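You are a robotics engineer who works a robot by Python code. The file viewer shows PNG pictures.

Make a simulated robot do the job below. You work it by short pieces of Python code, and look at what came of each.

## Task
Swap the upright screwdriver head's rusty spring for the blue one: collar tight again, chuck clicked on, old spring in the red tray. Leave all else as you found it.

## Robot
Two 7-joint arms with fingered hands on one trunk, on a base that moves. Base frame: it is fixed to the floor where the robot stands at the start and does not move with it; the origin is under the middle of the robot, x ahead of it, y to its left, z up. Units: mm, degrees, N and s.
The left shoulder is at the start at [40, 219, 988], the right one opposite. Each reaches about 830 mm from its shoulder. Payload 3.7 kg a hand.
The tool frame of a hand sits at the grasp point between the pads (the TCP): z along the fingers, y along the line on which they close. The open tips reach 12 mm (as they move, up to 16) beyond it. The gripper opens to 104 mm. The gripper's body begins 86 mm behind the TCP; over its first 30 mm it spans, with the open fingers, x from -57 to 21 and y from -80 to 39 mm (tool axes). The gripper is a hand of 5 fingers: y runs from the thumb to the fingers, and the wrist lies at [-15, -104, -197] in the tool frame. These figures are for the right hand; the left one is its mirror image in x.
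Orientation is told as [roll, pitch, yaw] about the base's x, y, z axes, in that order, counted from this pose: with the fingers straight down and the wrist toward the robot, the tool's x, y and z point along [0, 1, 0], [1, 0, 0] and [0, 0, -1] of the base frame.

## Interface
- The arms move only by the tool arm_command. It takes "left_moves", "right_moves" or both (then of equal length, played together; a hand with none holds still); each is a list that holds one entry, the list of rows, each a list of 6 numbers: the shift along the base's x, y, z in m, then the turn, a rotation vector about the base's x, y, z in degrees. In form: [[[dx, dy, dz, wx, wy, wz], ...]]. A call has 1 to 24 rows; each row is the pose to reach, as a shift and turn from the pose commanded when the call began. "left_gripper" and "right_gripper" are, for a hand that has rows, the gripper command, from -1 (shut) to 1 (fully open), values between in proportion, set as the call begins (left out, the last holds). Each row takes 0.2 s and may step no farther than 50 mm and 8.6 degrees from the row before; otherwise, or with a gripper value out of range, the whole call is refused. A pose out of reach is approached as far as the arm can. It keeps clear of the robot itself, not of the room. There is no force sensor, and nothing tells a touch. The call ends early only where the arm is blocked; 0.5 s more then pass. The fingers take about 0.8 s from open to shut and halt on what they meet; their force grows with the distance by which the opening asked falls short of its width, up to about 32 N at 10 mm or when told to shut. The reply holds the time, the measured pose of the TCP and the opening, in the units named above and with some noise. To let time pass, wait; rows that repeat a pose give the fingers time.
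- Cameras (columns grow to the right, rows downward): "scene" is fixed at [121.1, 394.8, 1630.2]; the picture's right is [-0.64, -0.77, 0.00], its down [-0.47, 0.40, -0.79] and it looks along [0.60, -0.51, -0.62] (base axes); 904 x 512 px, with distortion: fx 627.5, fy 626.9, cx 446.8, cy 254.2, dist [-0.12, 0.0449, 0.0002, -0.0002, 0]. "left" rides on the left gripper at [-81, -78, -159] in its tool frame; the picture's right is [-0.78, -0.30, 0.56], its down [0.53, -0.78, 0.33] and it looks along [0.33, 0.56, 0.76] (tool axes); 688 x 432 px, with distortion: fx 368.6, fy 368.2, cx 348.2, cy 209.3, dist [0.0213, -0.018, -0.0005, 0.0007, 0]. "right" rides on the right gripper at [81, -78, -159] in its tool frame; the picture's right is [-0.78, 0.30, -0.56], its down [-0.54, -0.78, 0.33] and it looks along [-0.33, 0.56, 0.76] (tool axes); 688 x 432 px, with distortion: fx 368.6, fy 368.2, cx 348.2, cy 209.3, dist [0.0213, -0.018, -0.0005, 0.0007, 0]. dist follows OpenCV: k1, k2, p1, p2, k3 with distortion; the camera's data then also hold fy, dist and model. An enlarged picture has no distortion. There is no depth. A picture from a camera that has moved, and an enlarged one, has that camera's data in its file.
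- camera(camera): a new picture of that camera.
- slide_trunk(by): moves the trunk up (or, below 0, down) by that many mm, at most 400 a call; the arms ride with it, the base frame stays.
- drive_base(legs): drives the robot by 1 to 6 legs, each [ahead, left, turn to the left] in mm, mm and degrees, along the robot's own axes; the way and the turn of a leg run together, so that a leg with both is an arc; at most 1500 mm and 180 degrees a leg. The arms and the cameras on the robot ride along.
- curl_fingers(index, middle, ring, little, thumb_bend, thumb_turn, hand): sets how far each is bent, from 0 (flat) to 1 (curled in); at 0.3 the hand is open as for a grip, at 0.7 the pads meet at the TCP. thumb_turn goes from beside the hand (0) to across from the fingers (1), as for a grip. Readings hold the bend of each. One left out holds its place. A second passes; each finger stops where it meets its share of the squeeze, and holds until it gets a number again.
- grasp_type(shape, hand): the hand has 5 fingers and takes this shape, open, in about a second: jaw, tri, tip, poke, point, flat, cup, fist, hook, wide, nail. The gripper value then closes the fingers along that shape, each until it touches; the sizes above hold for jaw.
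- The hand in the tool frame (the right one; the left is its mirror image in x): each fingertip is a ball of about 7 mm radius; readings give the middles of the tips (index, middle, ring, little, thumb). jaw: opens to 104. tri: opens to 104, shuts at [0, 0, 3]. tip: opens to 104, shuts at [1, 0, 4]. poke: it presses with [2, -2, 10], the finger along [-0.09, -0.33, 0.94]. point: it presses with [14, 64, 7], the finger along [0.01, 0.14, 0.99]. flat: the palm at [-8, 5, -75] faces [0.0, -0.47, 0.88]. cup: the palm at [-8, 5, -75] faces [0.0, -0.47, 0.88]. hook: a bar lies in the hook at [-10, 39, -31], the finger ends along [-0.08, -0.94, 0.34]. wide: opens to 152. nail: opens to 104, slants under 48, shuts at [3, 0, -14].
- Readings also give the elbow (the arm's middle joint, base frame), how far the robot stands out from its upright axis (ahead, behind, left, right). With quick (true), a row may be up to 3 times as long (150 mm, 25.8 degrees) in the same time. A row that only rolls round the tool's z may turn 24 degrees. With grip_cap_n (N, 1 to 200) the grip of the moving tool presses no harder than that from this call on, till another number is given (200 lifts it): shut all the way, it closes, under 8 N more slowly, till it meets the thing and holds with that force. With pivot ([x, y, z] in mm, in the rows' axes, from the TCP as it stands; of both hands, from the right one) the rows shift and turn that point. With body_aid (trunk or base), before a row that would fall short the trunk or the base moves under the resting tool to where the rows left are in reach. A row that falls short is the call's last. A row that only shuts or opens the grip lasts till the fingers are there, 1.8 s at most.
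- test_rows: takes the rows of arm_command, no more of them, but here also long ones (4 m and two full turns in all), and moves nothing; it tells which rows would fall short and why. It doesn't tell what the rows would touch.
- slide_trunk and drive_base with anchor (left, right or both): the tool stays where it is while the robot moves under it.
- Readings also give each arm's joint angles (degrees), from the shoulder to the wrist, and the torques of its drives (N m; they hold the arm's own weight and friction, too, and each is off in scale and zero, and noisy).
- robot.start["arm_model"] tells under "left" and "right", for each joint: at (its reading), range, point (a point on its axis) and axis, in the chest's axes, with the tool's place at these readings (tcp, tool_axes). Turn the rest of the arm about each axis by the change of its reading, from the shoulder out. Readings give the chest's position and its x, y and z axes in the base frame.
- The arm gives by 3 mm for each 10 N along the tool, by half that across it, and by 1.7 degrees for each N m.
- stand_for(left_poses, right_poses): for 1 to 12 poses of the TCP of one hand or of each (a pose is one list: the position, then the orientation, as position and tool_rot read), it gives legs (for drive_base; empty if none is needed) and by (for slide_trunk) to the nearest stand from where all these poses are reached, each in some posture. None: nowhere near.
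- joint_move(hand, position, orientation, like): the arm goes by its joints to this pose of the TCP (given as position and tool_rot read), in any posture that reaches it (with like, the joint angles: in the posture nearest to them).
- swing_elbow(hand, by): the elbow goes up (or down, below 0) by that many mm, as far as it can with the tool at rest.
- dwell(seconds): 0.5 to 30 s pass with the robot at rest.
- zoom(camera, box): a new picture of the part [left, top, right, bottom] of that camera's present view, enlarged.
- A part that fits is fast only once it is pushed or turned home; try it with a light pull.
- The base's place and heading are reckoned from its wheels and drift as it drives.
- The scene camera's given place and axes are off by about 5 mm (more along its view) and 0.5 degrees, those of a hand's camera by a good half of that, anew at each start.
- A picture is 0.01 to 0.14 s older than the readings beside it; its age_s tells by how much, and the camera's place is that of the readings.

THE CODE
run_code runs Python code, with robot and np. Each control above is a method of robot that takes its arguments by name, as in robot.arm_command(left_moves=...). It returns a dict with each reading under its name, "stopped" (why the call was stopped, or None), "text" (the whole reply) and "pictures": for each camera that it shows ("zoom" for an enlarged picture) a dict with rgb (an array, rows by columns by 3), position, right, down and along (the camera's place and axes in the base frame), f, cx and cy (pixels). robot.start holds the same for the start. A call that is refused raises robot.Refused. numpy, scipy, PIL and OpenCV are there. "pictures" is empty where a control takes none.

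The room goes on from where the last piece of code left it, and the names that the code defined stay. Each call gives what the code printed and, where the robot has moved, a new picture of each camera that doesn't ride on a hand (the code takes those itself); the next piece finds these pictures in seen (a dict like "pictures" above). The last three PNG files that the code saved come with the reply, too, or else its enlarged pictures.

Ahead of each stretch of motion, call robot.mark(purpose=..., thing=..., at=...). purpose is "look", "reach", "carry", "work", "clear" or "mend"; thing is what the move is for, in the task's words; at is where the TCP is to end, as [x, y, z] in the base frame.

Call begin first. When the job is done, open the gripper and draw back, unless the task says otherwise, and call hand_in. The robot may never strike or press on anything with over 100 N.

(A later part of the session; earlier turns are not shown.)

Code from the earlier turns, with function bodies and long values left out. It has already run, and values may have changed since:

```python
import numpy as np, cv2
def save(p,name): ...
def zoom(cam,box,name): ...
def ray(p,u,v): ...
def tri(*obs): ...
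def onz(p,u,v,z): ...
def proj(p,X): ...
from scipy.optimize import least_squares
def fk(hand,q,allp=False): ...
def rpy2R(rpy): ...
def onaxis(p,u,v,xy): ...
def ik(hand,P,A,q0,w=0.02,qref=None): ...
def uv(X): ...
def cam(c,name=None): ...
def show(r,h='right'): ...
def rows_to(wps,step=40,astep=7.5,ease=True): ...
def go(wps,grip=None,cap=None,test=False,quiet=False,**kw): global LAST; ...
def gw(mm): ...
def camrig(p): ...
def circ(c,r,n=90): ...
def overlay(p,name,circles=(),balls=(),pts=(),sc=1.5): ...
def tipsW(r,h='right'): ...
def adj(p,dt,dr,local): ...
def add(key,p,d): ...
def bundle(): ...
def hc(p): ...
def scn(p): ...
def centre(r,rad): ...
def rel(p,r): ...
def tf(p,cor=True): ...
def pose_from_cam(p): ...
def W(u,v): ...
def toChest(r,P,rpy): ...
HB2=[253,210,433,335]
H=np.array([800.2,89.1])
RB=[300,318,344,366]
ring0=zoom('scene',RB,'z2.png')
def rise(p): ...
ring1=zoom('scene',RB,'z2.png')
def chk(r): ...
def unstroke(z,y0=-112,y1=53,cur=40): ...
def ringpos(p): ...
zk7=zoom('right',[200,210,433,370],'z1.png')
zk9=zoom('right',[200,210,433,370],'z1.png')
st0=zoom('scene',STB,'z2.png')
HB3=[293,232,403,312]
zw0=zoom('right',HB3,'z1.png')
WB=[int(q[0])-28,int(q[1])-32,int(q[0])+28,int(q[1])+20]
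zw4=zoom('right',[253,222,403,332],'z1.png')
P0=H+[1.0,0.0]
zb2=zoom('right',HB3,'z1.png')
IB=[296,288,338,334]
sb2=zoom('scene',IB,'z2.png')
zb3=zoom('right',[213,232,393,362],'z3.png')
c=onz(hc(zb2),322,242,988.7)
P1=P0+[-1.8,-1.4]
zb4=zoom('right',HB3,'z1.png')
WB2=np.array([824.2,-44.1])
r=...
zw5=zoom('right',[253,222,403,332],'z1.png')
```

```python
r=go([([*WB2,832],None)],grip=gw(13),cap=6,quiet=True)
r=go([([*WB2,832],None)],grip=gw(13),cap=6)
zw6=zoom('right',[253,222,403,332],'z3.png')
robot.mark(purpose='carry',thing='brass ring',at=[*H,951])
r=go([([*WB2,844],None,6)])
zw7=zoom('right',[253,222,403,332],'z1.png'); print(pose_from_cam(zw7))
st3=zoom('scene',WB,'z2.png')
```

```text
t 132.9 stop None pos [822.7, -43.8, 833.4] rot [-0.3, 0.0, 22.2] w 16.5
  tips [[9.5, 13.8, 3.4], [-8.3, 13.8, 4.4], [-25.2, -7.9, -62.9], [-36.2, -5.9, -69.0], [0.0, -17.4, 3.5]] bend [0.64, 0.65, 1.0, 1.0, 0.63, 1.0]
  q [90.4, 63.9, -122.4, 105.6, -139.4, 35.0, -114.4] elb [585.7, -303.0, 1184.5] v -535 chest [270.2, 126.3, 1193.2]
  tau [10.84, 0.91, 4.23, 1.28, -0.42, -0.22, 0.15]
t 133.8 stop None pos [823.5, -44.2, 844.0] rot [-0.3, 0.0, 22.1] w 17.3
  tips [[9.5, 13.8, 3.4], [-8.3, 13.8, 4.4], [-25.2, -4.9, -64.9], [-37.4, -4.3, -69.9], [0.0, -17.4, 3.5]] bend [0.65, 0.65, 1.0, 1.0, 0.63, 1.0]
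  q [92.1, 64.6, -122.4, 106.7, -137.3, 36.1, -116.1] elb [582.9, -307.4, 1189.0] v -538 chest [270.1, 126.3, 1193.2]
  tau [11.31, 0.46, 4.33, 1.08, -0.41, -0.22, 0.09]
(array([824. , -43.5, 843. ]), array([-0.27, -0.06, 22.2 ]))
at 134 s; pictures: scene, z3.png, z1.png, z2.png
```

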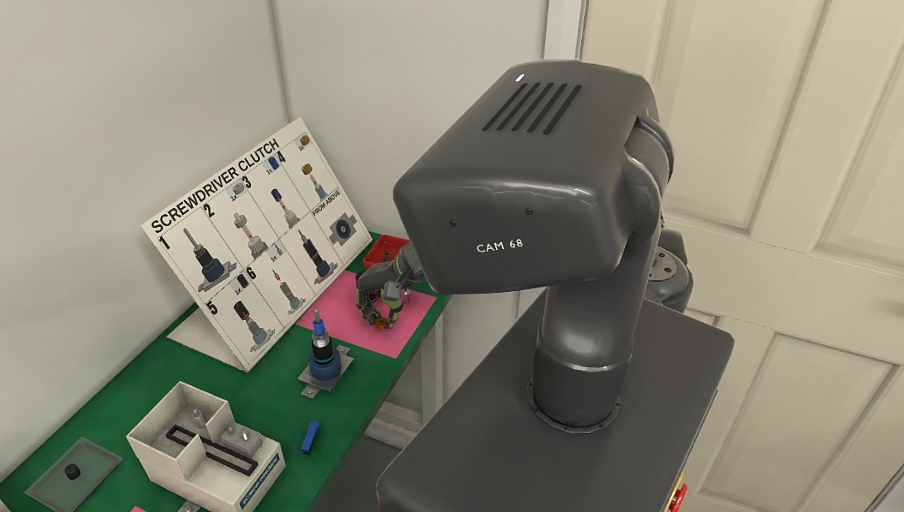

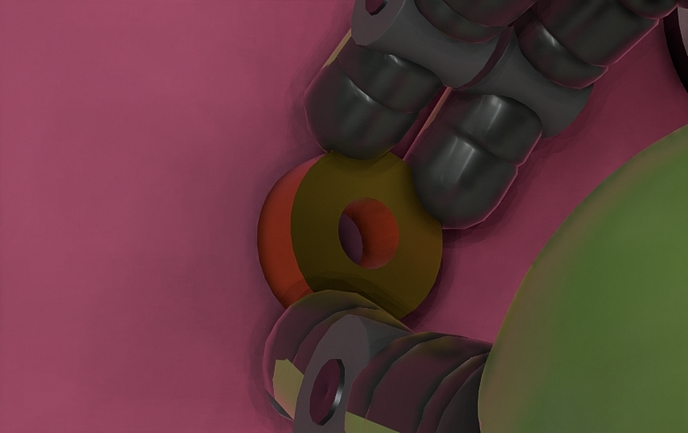

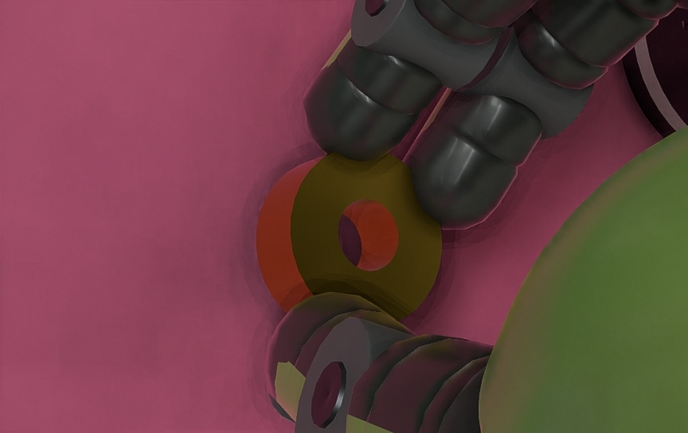

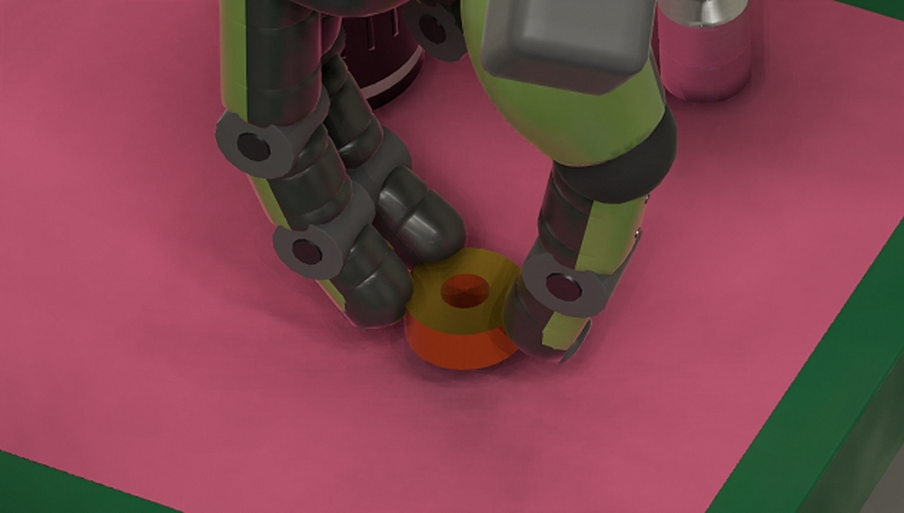

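```python
AX=np.array([801.2,88.8])  # command + in-hand offset that met the axis
c=onz(tf(zw7),366,235,3.3); print(c)
P2=AX-(rpy2R([0,0,40])@c)[:2]; print(P2)
r=chk(go([([822,-34,880],[0,0,24],30),([815,0,945],[0,0,30],38),([808,45,988],[0,0,37],36),([*P2,989],[0,0,40],26),([*P2,980],None,5)]))
zw8=zoom('right',[253,222,403,332],'z1.png'); print(pose_from_cam(zw8))
sw8=zoom('scene',IB,'z2.png')
```

```text
[0.9 0.  3.3]
[801.77850885  88.11056   ]
t 136.3 stop None pos [800.4, 88.0, 980.7] rot [0.0, -0.2, 39.8] w 17.3
  tips [[9.5, 13.8, 3.4], [-8.3, 13.8, 4.4], [-25.2, -4.9, -64.9], [-37.4, -4.3, -69.9], [0.0, -17.4, 3.5]] bend [0.65, 0.65, 1.0, 1.0, 0.63, 1.0]
  q [107.3, 52.5, -115.8, 112.3, -111.5, 45.5, -133.9] elb [618.0, -256.7, 1252.0] v -509 chest [269.8, 124.9, 1198.2]
  tau [12.45, -0.44, 4.84, 0.26, -0.51, -0.53, 0.24]
(array([800.9,  90.6, 980.1]), array([ 0.12, -0.19, 39.85]))
at 136 s; pictures: scene, z1.png, z2.png
```

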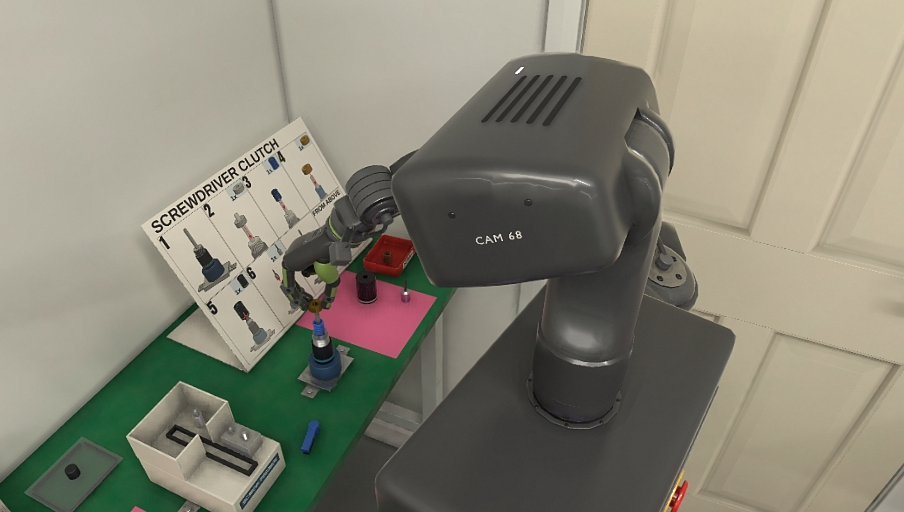

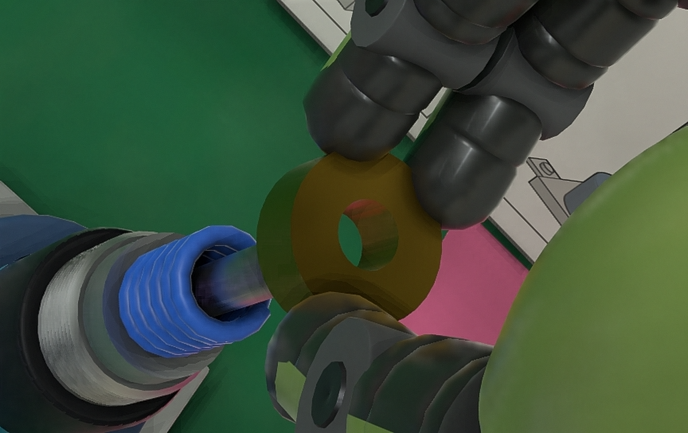

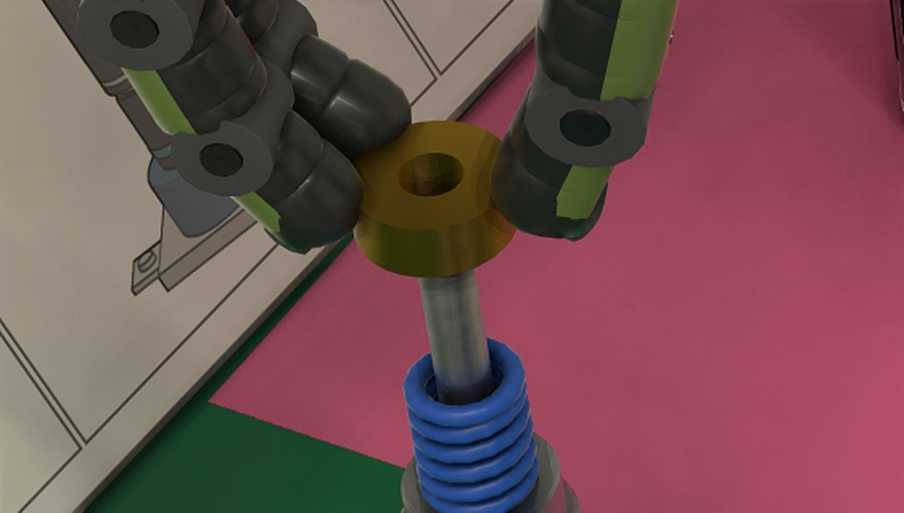

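```python
S=scn(sw8)
print('scene',onaxis(S,431,174,H),[onz(S,431,174,z) for z in (976,977,978)])
print('hand',onz(hc(zw8),368,235,977), 'tool',onz(tf(zw8),368,235,3.3))
def edgefit(p,c0,r,arc=None,fixz=True,fitr=False,win=6,ret=False):
    im=cv2.GaussianBlur(p['rgb'].astype(np.float32),(0,0),1.0)
    from scipy.ndimage import map_coordinates
    c=np.array(c0,float); 
    a=np.radians(np.concatenate([np.arange(x,y,2.) for x,y in (arc or [(0,360)])]))
    E_=np.stack([np.cos(a),np.sin(a),0*a],1)
    for it in range(3):
        q=proj(p,c+r*E_); n=proj(p,c+(r+0.1)*E_)-q
        tg=proj(p,c+r*np.stack([np.cos(a+.01),np.sin(a+.01),0*a],1))-q; n=np.stack([-tg[:,1],tg[:,0]],1); n/=np.linalg.norm(n,axis=1)[:,None]
        s=np.arange(-win,win+.01,0.25); pts=q[:,None]+s[None,:,None]*n[:,None]
        v=np.stack([map_coordinates(im[...,k],[pts[...,1],pts[...,0]],order=1) for k in range(3)],-1)
        g=np.linalg.norm(v[:,4:]-v[:,:-4],axis=2); k=g.argmax(1); e=q+s[k+2][:,None]*n
        def f(x):
            cc=np.array([x[0],x[1],c[2] if fixz else x[2]]); rr=x[3] if fitr else r
            return np.r_[((proj(p,cc+rr*E_)-e)*n).sum(1),1e-3*(x[2]-c[2]),1e-3*(x[3]-r)]
        sol=least_squares(f,[*c,r],loss='cauchy',f_scale=0.7); c=np.array([sol.x[0],sol.x[1],c[2] if fixz else sol.x[2]]); r=sol.x[3] if fitr else r; win=max(3,win*0.6)
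    return c.round(2),round(r,2),round(float(np.median(np.abs(sol.fun))),2)
print('ref washer scene',edgefit(scn(st0),[*H,948.3],11.6,fitr=True), edgefit(scn(st0),[*H,963.4],3.1,fitr=True))
print('now scene',edgefit(S,[*H,977],11.6,fitr=True),edgefit(S,[*H,977],4.6,fitr=True))
print('tool ref',edgefit(tf(zw0),[-1.4,0.6,0.4],11.4,fitr=True),edgefit(tf(zw4),[-1.2,0.1,2.5],11.4,fitr=True))
print('tool now',edgefit(tf(zw8),[0.9,0,3.3],11.4,fitr=True),edgefit(tf(zw8),[0.9,0,3.3],4.5,fitr=True))
overlay(hc(zw8),'z1.png',[((*H,977),11.5),((*H,977),4.5),((*H,918),11.5),((*H,909.5),13.6),((*H,940),4),((*H,895),17)],sc=1.8)
```

```text
scene (array([800.2,  89.2, 977.3]), np.float64(996.2172024063665)) [array([801.6,  88.5, 976. ]), array([800.5,  89. , 977. ]), array([799.5,  89.5, 978. ])]
hand [800.5  91.2 977. ] tool [0.6 0.2 3.3]
ref washer scene (array([800.1,  89.3, 948.3]), np.float64(11.52), 0.24) (array([800.42,  89.28, 963.4 ]), np.float64(3.37), 0.75)
now scene (array([800.11,  88.82, 977.  ]), np.float64(11.27), 1.23) (array([800.57,  89.07, 977.  ]), np.float64(4.55), 0.3)
tool ref (array([-1.64,  0.96,  0.4 ]), np.float64(11.55), 0.24) (array([-1.26,  0.45,  2.5 ]), np.float64(11.54), 0.24)
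tool now (array([0.64, 0.37, 3.3 ]), np.float64(11.47), 0.61) (array([0.64, 0.29, 3.3 ]), np.float64(4.61), 0.26)
at 136 s; pictures: z1.png
```

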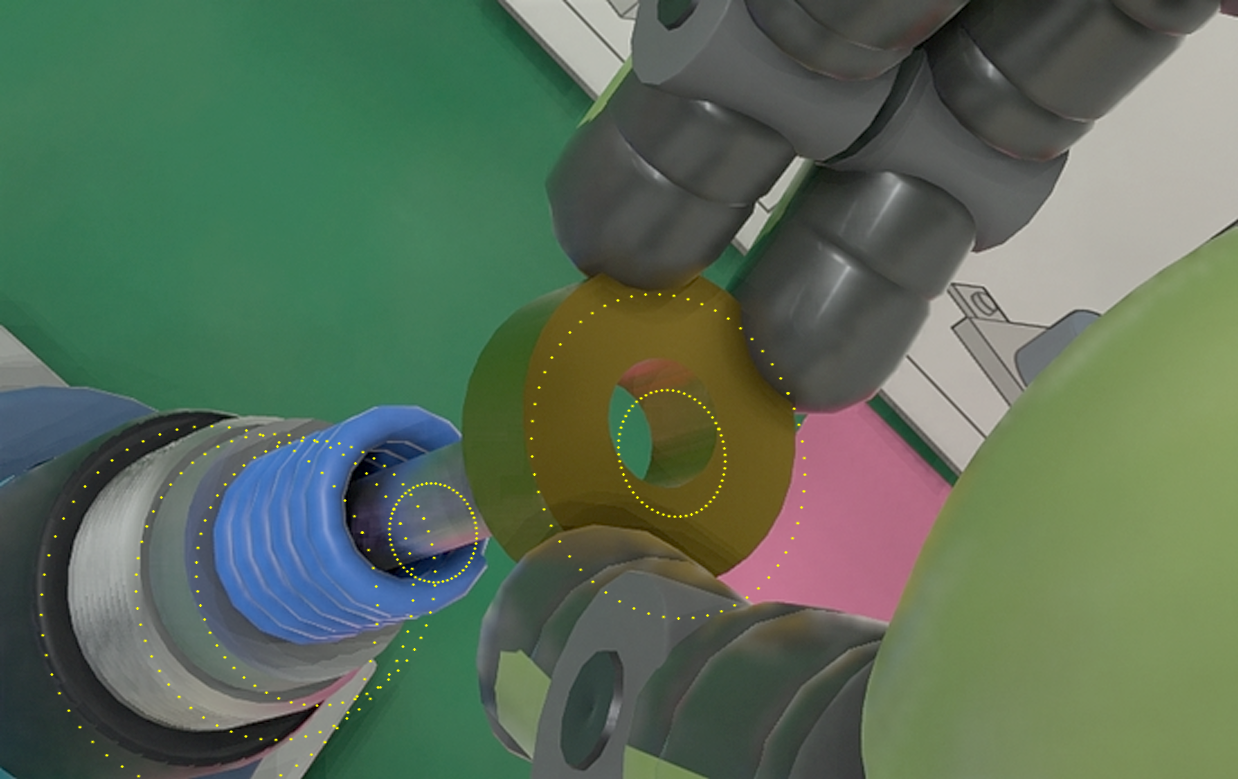

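```python
r=go([([*P2,970],None,2.5)])
zw9=zoom('right',[253,222,403,332],'z1.png')
sw9=zoom('scene',IB,'z2.png')
```

```text
t 137.3 stop None pos [800.6, 86.5, 970.0] rot [0.0, -0.2, 39.8] w 17.3
  tips [[9.5, 13.8, 3.4], [-8.3, 13.8, 4.4], [-25.2, -4.9, -64.9], [-37.4, -4.3, -69.9], [0.0, -17.4, 3.5]] bend [0.65, 0.65, 1.0, 1.0, 0.63, 1.0]
  q [105.9, 52.4, -116.1, 112.0, -113.2, 44.6, -133.1] elb [621.4, -256.4, 1246.7] v -510 chest [269.7, 124.9, 1198.1]
  tau [12.5, -0.24, 5.03, 0.02, -0.51, -0.55, 0.1]
at 137 s; pictures: scene, z1.png, z2.png
```

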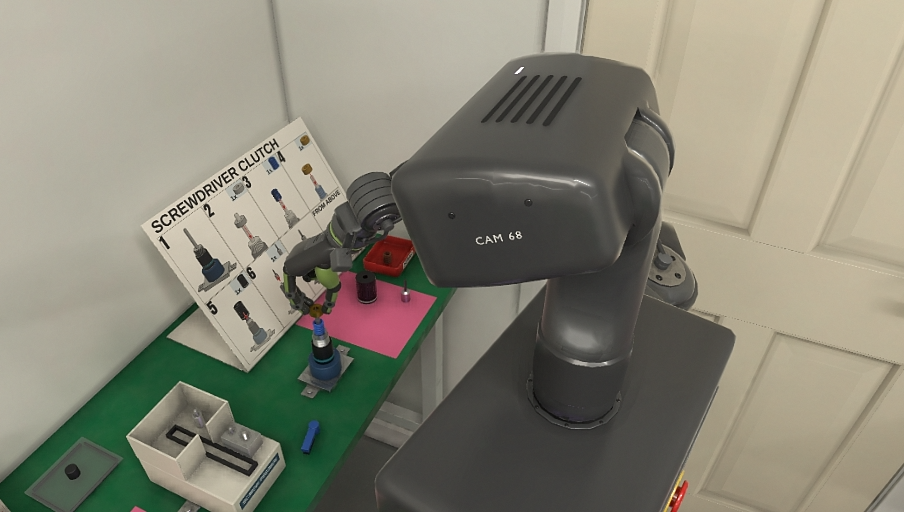

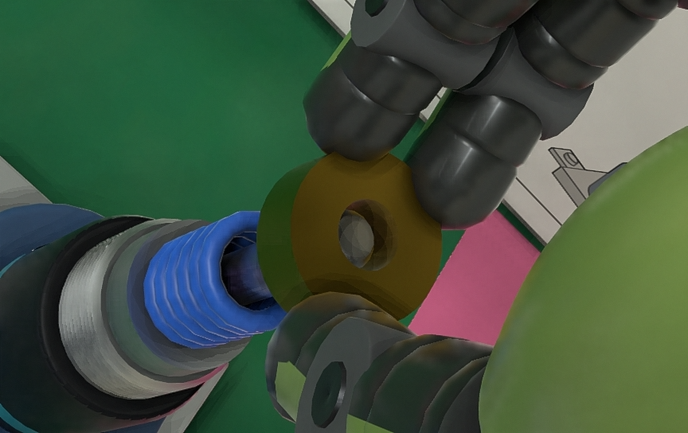

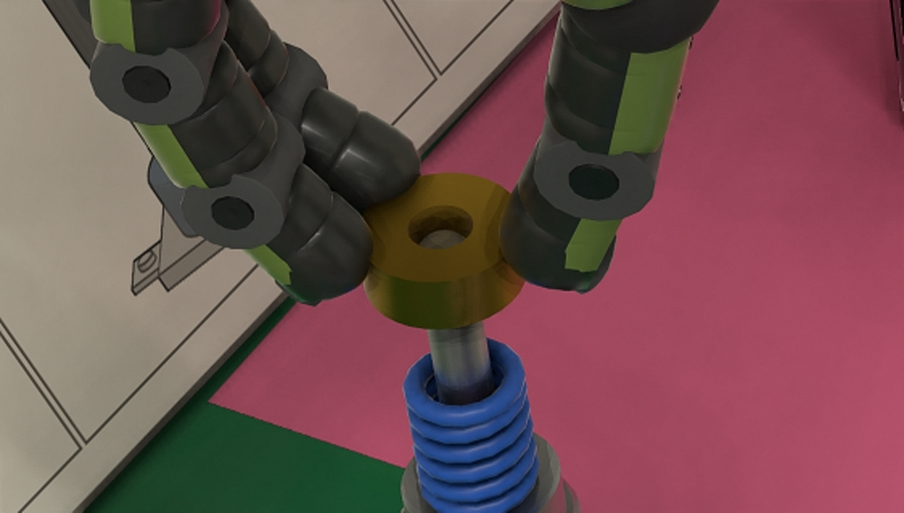

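```python
r=chk(go([([*P2,955],None,7.5),([*P2,951.7],None,4)],quiet=True)); print(r['right_position'])
robot.mark(purpose='clear',thing='brass ring',at=[*H,985])
r=go([([*P2,951.7],None)],grip=gw(38),quiet=True); print(r['right_gripper_width'])
sw10=zoom('scene',[300,305,340,352],'z3.png')
CO2=np.array([915.2,-72.8])
robot.mark(purpose='reach',thing='collar',at=[*CO2,860])
r=chk(go([([*P2,986],None,18),([830,55,986],[0,0,34],45),([880,-20,945],[0,0,22],42),([*CO2,898],[0,0,15],40),([*CO2,859.5],None,13)],grip=gw(54)))
zk10=zoom('right',[200,210,433,370],'z1.png'); print(pose_from_cam(zk10))
print(edgefit(tf(zk10),[0.5,0,-12],19.5,fitr=True,win=10), edgefit(tf(zk9),[1.5,0,-12],19.5,fitr=True,win=10))
st3=zoom('scene',[296,255,410,355],'z2.png')
```

```text
[800.6, 87.1, 952.0]
38.7
t 142.5 stop None pos [913.9, -72.1, 858.5] rot [0.0, 0.0, 14.9] w 52.4
  tips [[9.6, 34.0, 4.0], [-7.8, 34.1, 3.6], [-25.0, -6.8, -55.6], [-36.2, -8.1, -62.0], [-0.1, -35.1, 2.6]] bend [0.5, 0.49, 0.95, 0.96, 0.51, 1.0]
  q [94.5, 56.7, -123.2, 86.1, -117.9, 31.2, -128.5] elb [610.4, -273.8, 1198.2] v -520 chest [269.6, 125.8, 1194.8]
  tau [13.32, 0.55, 4.3, 0.0, -0.41, -0.43, 0.2]
(array([915.5, -71.2, 858.2]), array([ 0.11, -0.08, 15.03]))
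(array([ -1.71,  -0.31, -12.  ]), np.float64(19.39), 0.15) (array([  0.69,   0.61, -12.  ]), np.float64(19.34), 0.15)
at 142 s; pictures: scene, z3.png, z1.png, z2.png
```

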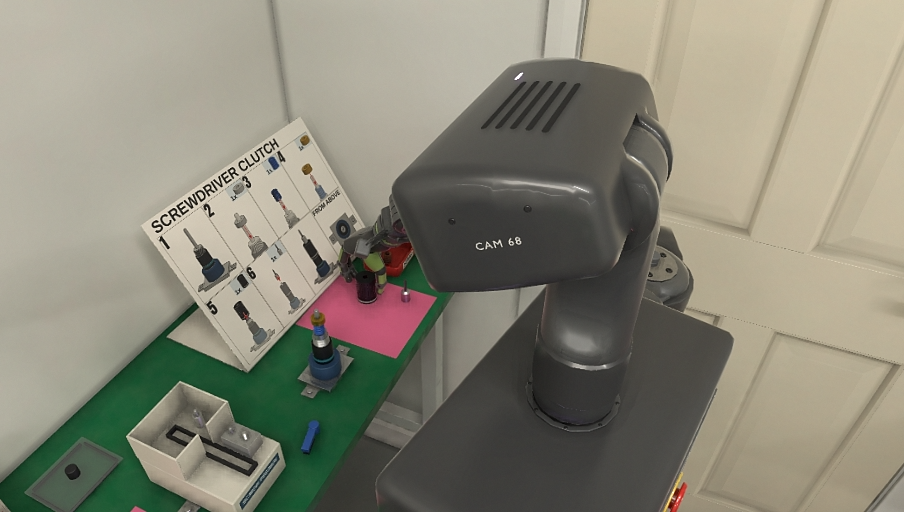

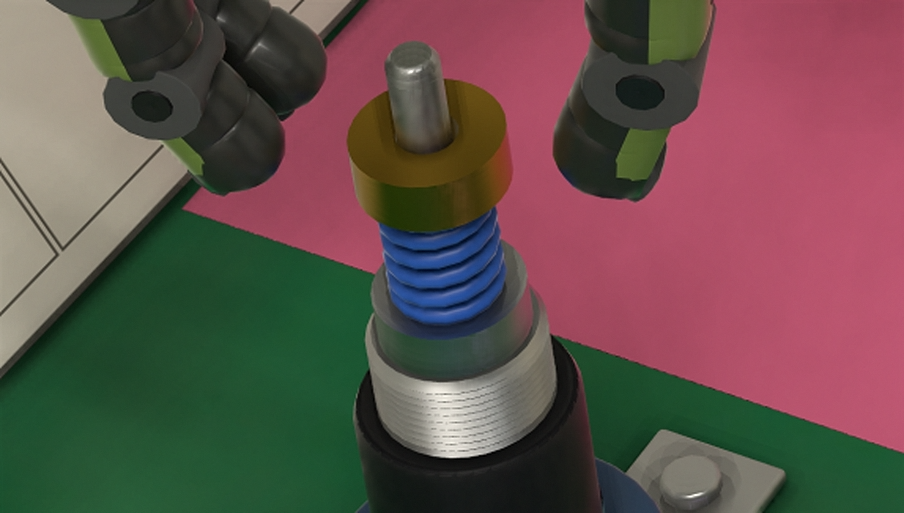

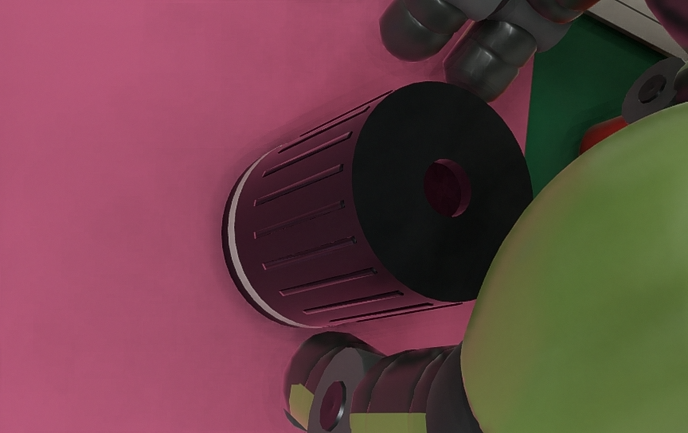

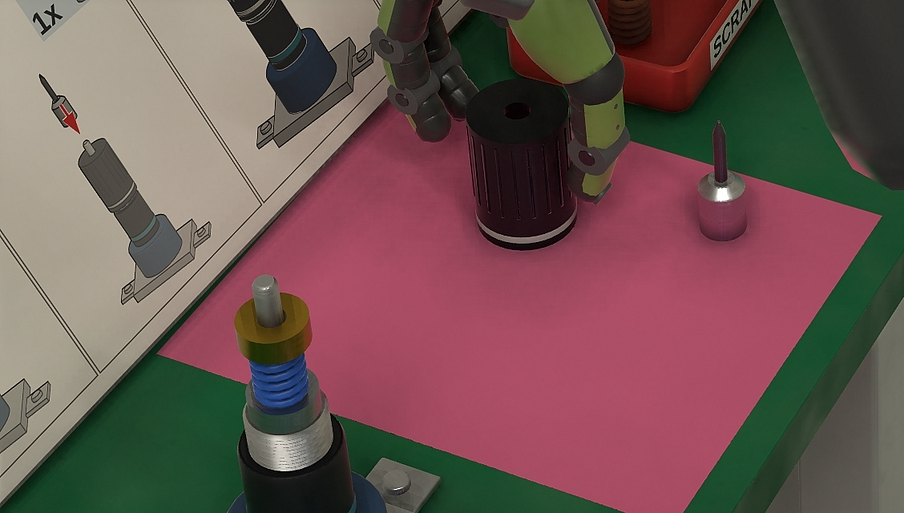

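```python
CO3=CO2+[-0.5,-1.7]
r=go([([*CO3,860],None)],grip=gw(42),cap=14,quiet=True)
r=go([([*CO3,860],None)],grip=gw(20),cap=14)
zk11=zoom('right',[200,210,433,370],'z3.png')
robot.mark(purpose='carry',thing='collar',at=[*H,945])
r=chk(go([([*CO3,878],None,9),([900,-52,950],[0,0,25],40),([865,-5,1008],[0,0,37],42),([820,62,1020],[0,0,48],42),([*AX,1016],[0,0,53],35),([*AX,1007],None,9)]))
zk12=zoom('right',[200,210,433,370],'z1.png'); print(pose_from_cam(zk12))
for zz in (zk11,zk12,zk7): print(edgefit(tf(zz),[0,0,-11.8],19.4,fitr=True,win=12))
CB=[290,275,350,355]
sk12=zoom('scene',CB,'z2.png')
```

```text
t 144.0 stop None pos [913.3, -75.3, 860.2] rot [0.0, -0.1, 14.9] w 33.0
  tips [[8.8, 22.8, 3.9], [-8.7, 22.8, 3.5], [-24.9, -6.3, -59.7], [-36.1, -8.6, -65.6], [0.5, -21.9, 1.9]] bend [0.58, 0.59, 0.98, 0.99, 0.57, 1.0]
  q [94.7, 57.1, -123.2, 86.4, -117.8, 31.2, -128.7] elb [608.2, -273.8, 1202.7] v -519 chest [269.3, 125.8, 1194.8]
  tau [13.27, -0.11, 4.69, -0.43, -0.36, -0.34, 0.1]
t 146.5 stop None pos [799.3, 87.9, 1007.2] rot [-0.2, 0.0, 52.6] w 30.2
  tips [[8.8, 22.8, 3.9], [-8.7, 22.8, 3.5], [-25.1, -3.8, -65.4], [-37.8, -5.3, -70.7], [-0.3, -22.8, 3.7]] bend [0.58, 0.59, 1.0, 1.0, 0.59, 1.0]
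  q [111.0, 53.4, -115.3, 108.7, -93.5, 43.1, -159.4] elb [610.5, -262.4, 1260.4] v -510 chest [269.6, 125.3, 1196.4]
  tau [12.32, -0.94, 5.13, -0.05, -0.18, -0.69, 0.16]
(array([ 800. ,   88.3, 1007.8]), array([-0.22,  0.12, 52.68]))
(array([  1.11,   1.37, -11.8 ]), np.float64(20.83), 1.71)
(array([  2.1 ,   1.04, -11.8 ]), np.float64(20.37), 1.39)
(array([  1.31,   0.79, -11.8 ]), np.float64(19.11), 0.42)
at 146 s; pictures: scene, z3.png, z1.png, z2.png
```

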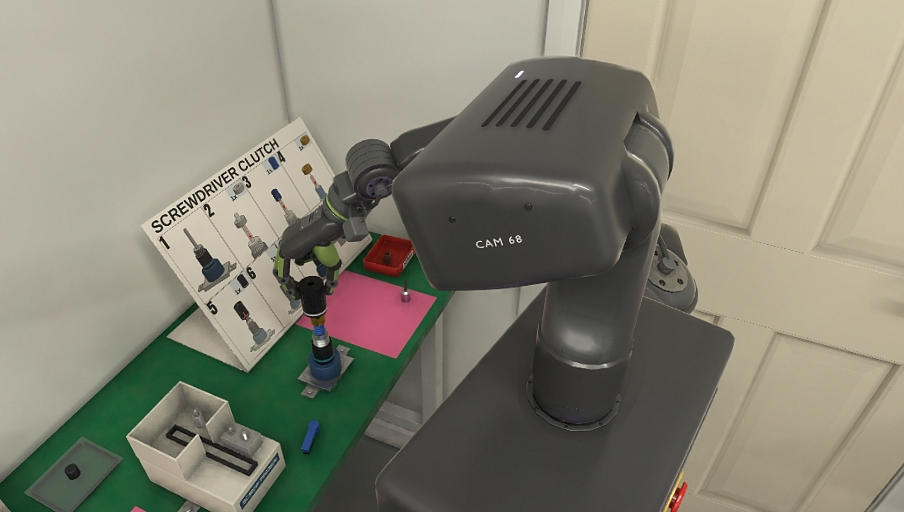

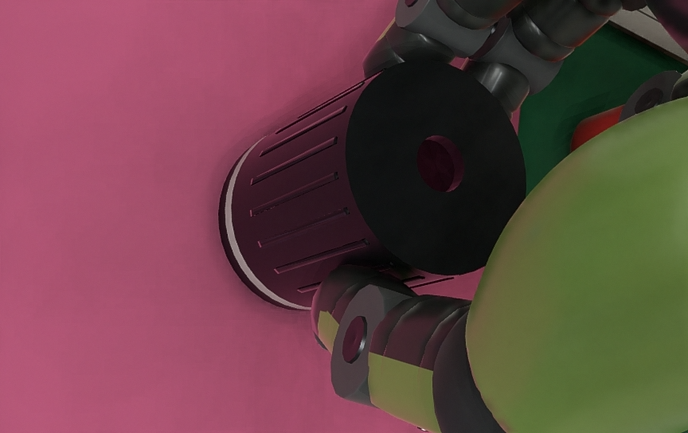

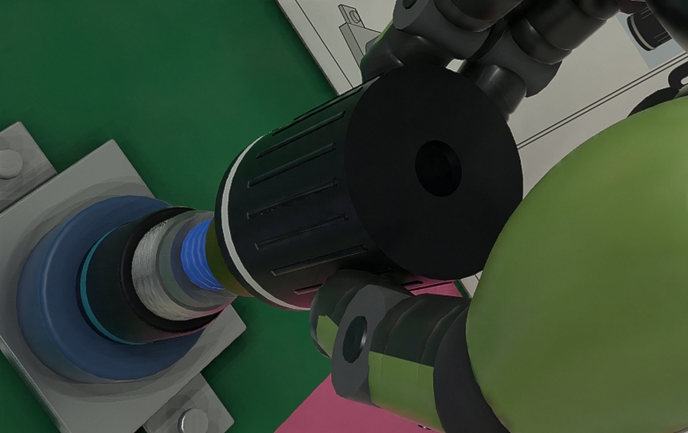

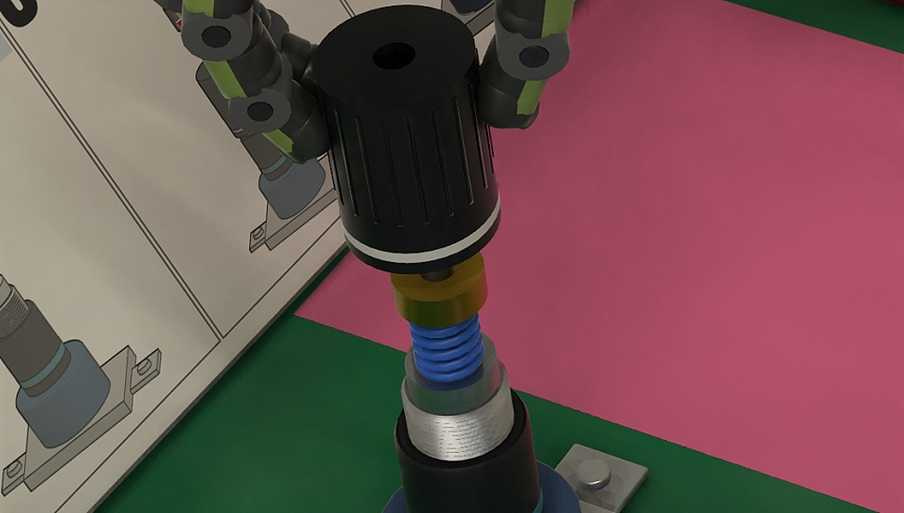

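```python
S=scn(sk12)
print('top',onz(S,395,56,1019.1),edgefit(S,[*onz(S,395,56,1019.1)[:2],1019.1],19.3,arc=[(-80,40)],win=4))
print('ring now',edgefit(S,[801,90,1019.1-44.8],19.5,arc=[(85,225)],win=3))
print('ring ref',edgefit(scn(ring0),[*H,951.3-44.8],19.5,arc=[(85,225)],win=3))
print('tool top',onz(tf(zk12),433,172,-11.8),onz(tf(zk12),438,168,-11.8),'free',onz(tf(zk7),436,175,-11.8))
overlay(S,'z1.png',[((*H,1019.1),19.3),((*H,1019.1),5),((*H,1019.1-44.8),19.5),((*H,1019.1-47),19.5),((*H,1019.1-51),19.5)])
overlay(scn(ring0),'z2.png',[((*H,951.3),19.3),((*H,951.3-44.8),19.5),((*H,951.3-47),19.5),((*H,951.3-51),19.5)])
```

```text
top [ 799.9   90.7 1019.1] (array([ 799.94,   90.86, 1019.1 ]), 19.3, 0.12)
ring now (array([799.09,  91.17, 974.3 ]), 19.5, 0.18)
ring ref (array([800.02,  89.38, 906.5 ]), 19.5, 0.26)
tool top [  1.8   0.9 -11.8] [  1.1   2.1 -11.8] free [  1.    0.7 -11.8]
at 146 s; pictures: z1.png, z2.png
```

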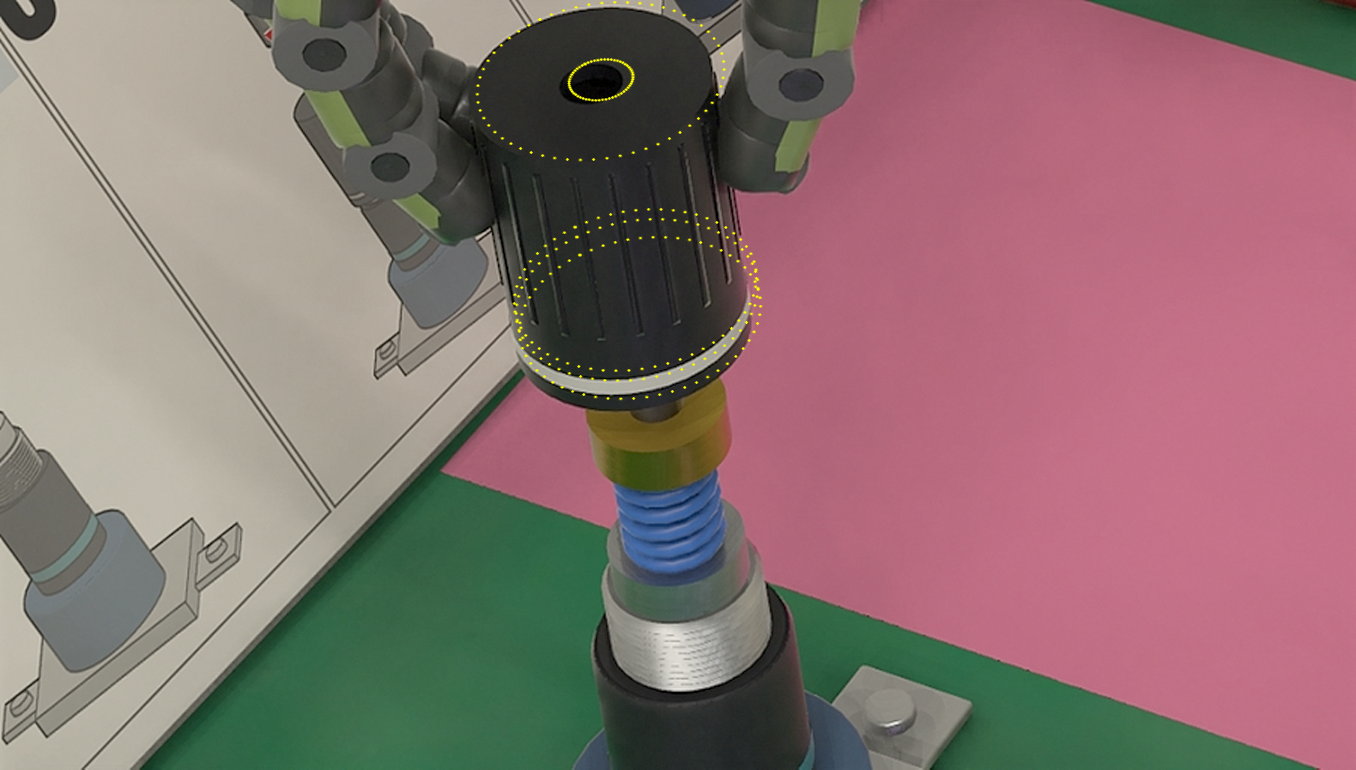

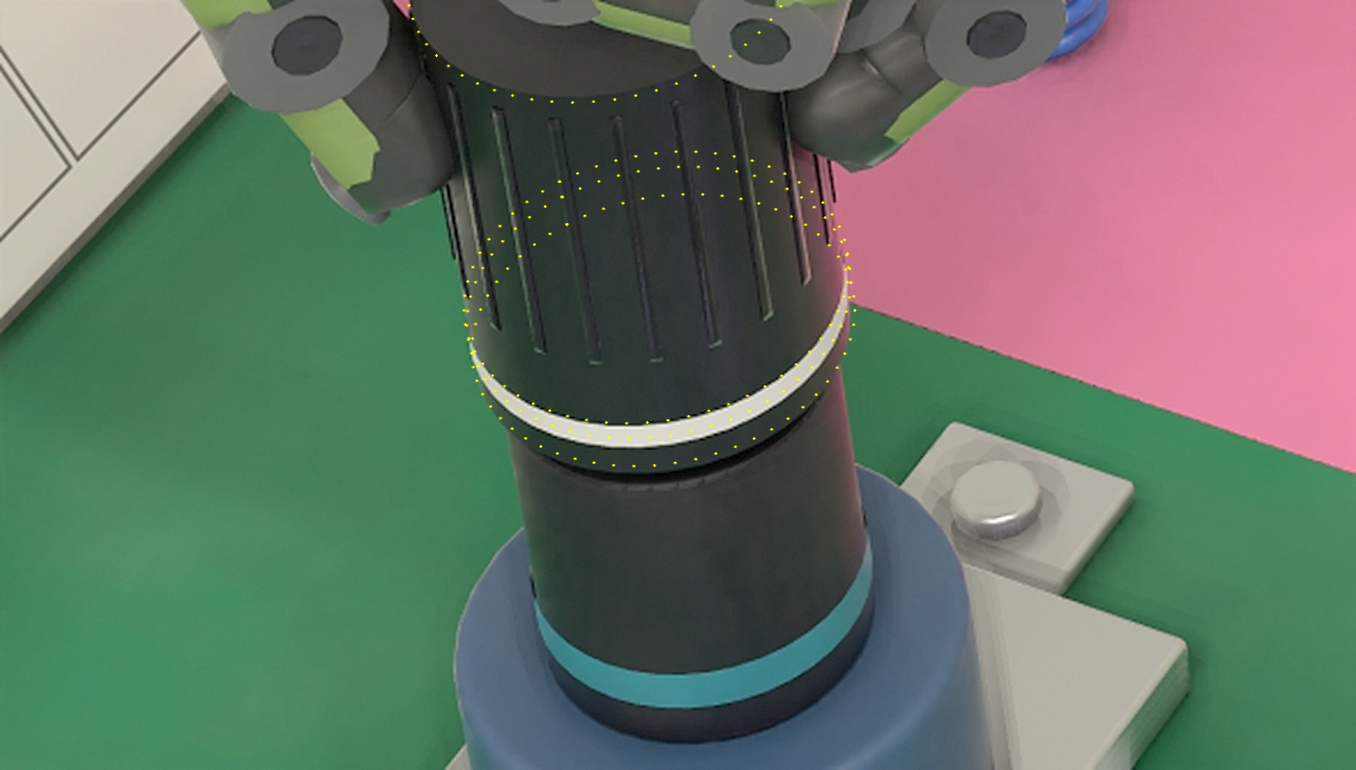

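```python
P3=AX+[0.6,-1.7]
r=chk(go([([*P3,998],None,9),([*P3,984],None,5),([*P3,958],None,9)]))
zk13=zoom('right',HB2,'z1.png'); print(pose_from_cam(zk13))
sk13=zoom('scene',[296,298,344,356],'z2.png')
S=scn(sk13); zt=957.9+11.8
print('ring now',edgefit(S,[*H,zt-44.8],19.5,arc=[(85,225)],win=5),edgefit(S,[*H,zt],19.3,arc=[(-80,40)],win=6))
```

```text
t 148.5 stop None pos [801.0, 86.1, 957.3] rot [-0.2, 0.0, 52.6] w 30.6
  tips [[8.8, 22.8, 3.9], [-8.7, 22.8, 3.5], [-25.1, -3.8, -65.4], [-37.8, -5.3, -70.7], [0.2, -22.6, 3.0]] bend [0.58, 0.59, 1.0, 1.0, 0.58, 1.0]
  q [105.8, 52.8, -118.2, 108.1, -100.5, 37.3, -156.2] elb [621.3, -257.8, 1244.2] v -511 chest [268.8, 125.8, 1196.9]
  tau [12.6, -0.01, 4.6, 0.38, -0.28, -0.53, 0.17]
(array([801.6,  88.2, 959.2]), array([-0.25,  0.12, 52.62]))
ring now (array([800.43,  89.19, 924.9 ]), 19.5, 0.25) (array([801.29,  89.  , 969.7 ]), 19.3, 0.24)
at 148 s; pictures: scene, z1.png, z2.png
```

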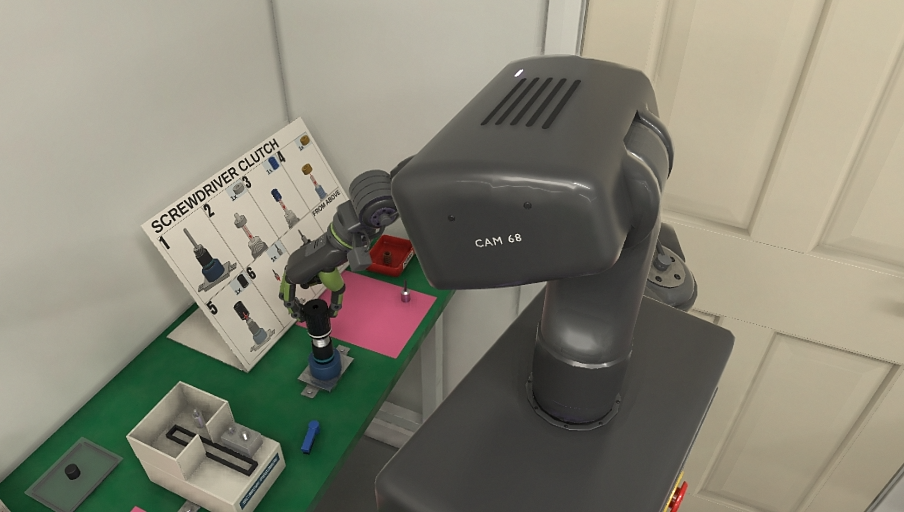

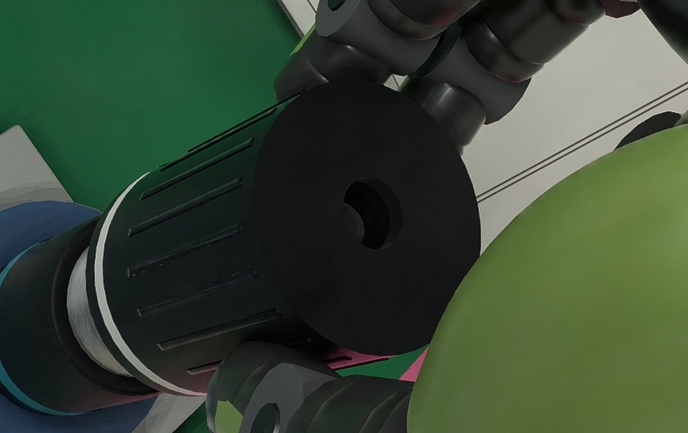

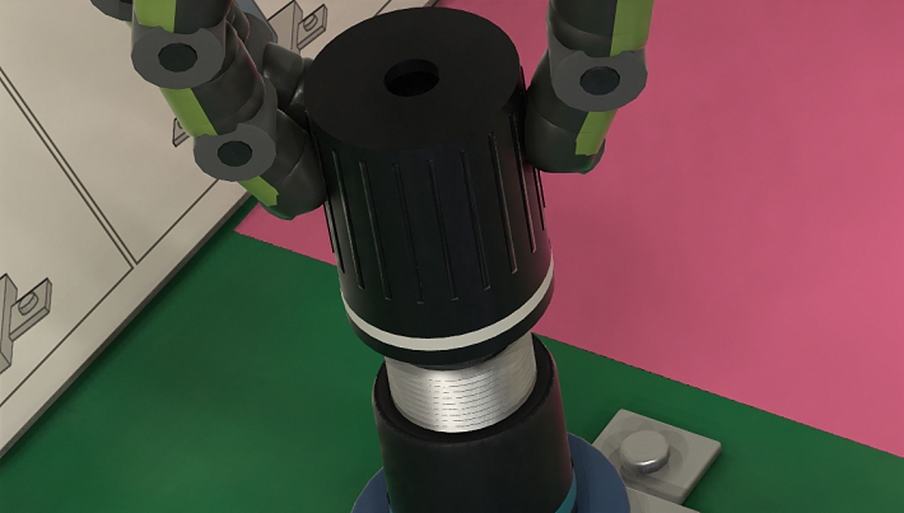

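```python
def ringpos(p):
    im=p['rgb'].astype(float); w=im.min(2)
    a=w[130:335,400:440].mean(1); thr=np.median(a)+0.55*(np.percentile(a,97)-np.median(a))
    k0=np.argmax(a>thr); k1=k0+np.argmax(a[k0:]<=thr)
    b=np.clip(a-thr*0.8,0,None); b[:k0-2]=0; b[k1+2:]=0
    return np.array([130+(b*np.arange(len(b))).sum()/b.sum(),k1-k0])
RP0=ringpos(ring0); print(RP0,rise(ring1))
P3=P3+[-0.5,0]
r=chk(go([([*P3,943.2],None,3)]))
zk14=zoom('right',HB2,'z1.png'); print(pose_from_cam(zk14))
p=zoom('scene',RB,'z2.png'); print(rise(p))
```

```text
[290.23205835  14.        ] (np.float64(0.6), array([287.3,  14. ]))
t 150.0 stop None pos [799.8, 86.3, 944.8] rot [-0.3, -0.1, 52.7] w 31.0
  tips [[7.8, 23.0, 3.9], [-8.7, 22.8, 3.5], [-25.1, -3.8, -65.4], [-37.8, -5.3, -70.7], [0.2, -22.6, 3.0]] bend [0.58, 0.59, 1.0, 1.0, 0.58, 1.0]
  q [103.9, 52.5, -118.5, 107.7, -103.0, 35.9, -154.9] elb [619.7, -256.9, 1238.3] v -510 chest [269.0, 125.5, 1196.9]
  tau [11.12, -1.16, 4.35, 1.47, 0.11, -0.42, 0.29]
(array([800.8,  87.3, 944.3]), array([-0.11, -0.16, 52.67]))
(np.float64(5.77), array([262.5,  14. ]))
at 150 s; pictures: scene, z1.png, z2.png
```

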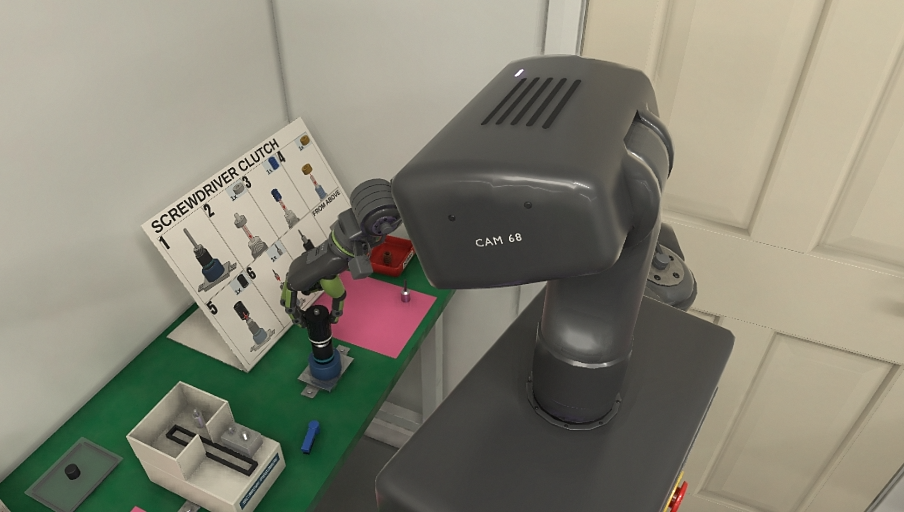

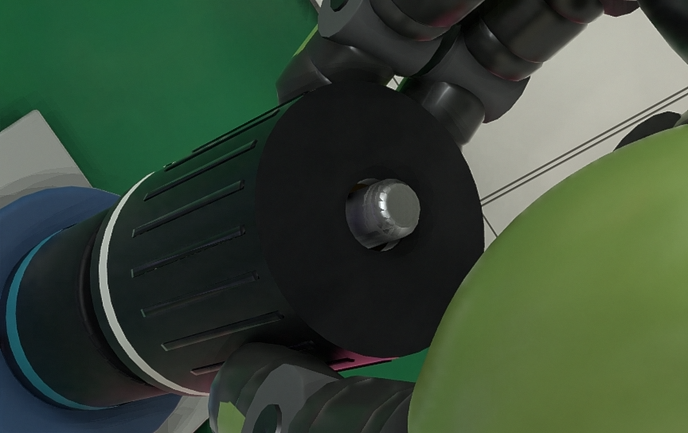

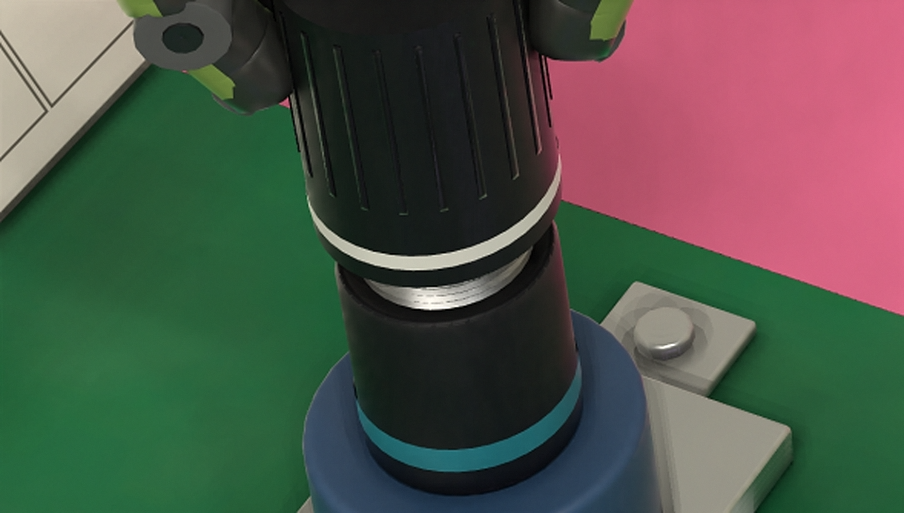

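```python
robot.mark(purpose='work',thing='collar',at=[*H,939])
A=np.array([801.3,89.0]); off=np.array([1.1,1.8,0])
wp=[]
for i in range(1,21):
    yw=53-165*i/20; o=(rpy2R([0,0,yw])@off)[:2]*(1-0.3*i/20)
    wp.append(([*(A-o),943.2-1.2*i/20],[0,0,yw],40,8.4))
r=chk(go(wp))
p=zoom('scene',RB,'z2.png'); print(rise(p))
zk15=zoom('right',HB2,'z1.png')
```

```text
t 154.4 stop None pos [797.9, 90.3, 943.2] rot [0.0, -0.2, -111.9] w 31.5
  tips [[7.8, 23.0, 3.9], [-8.7, 22.8, 3.5], [-25.1, -3.8, -65.4], [-37.8, -5.3, -70.7], [-0.5, -21.4, 2.6]] bend [0.58, 0.59, 1.0, 1.0, 0.59, 1.0]
  q [98.1, 13.1, -117.2, 65.6, -74.8, 107.7, -5.3] elb [679.3, -45.7, 1234.0] v -348 chest [268.2, 126.8, 1197.2]
  tau [16.35, 1.09, 3.05, -1.34, -0.5, -0.09, 0.18]
(np.float64(5.13), array([265.6,  14. ]))
at 154 s; pictures: scene, z2.png, z1.png
```

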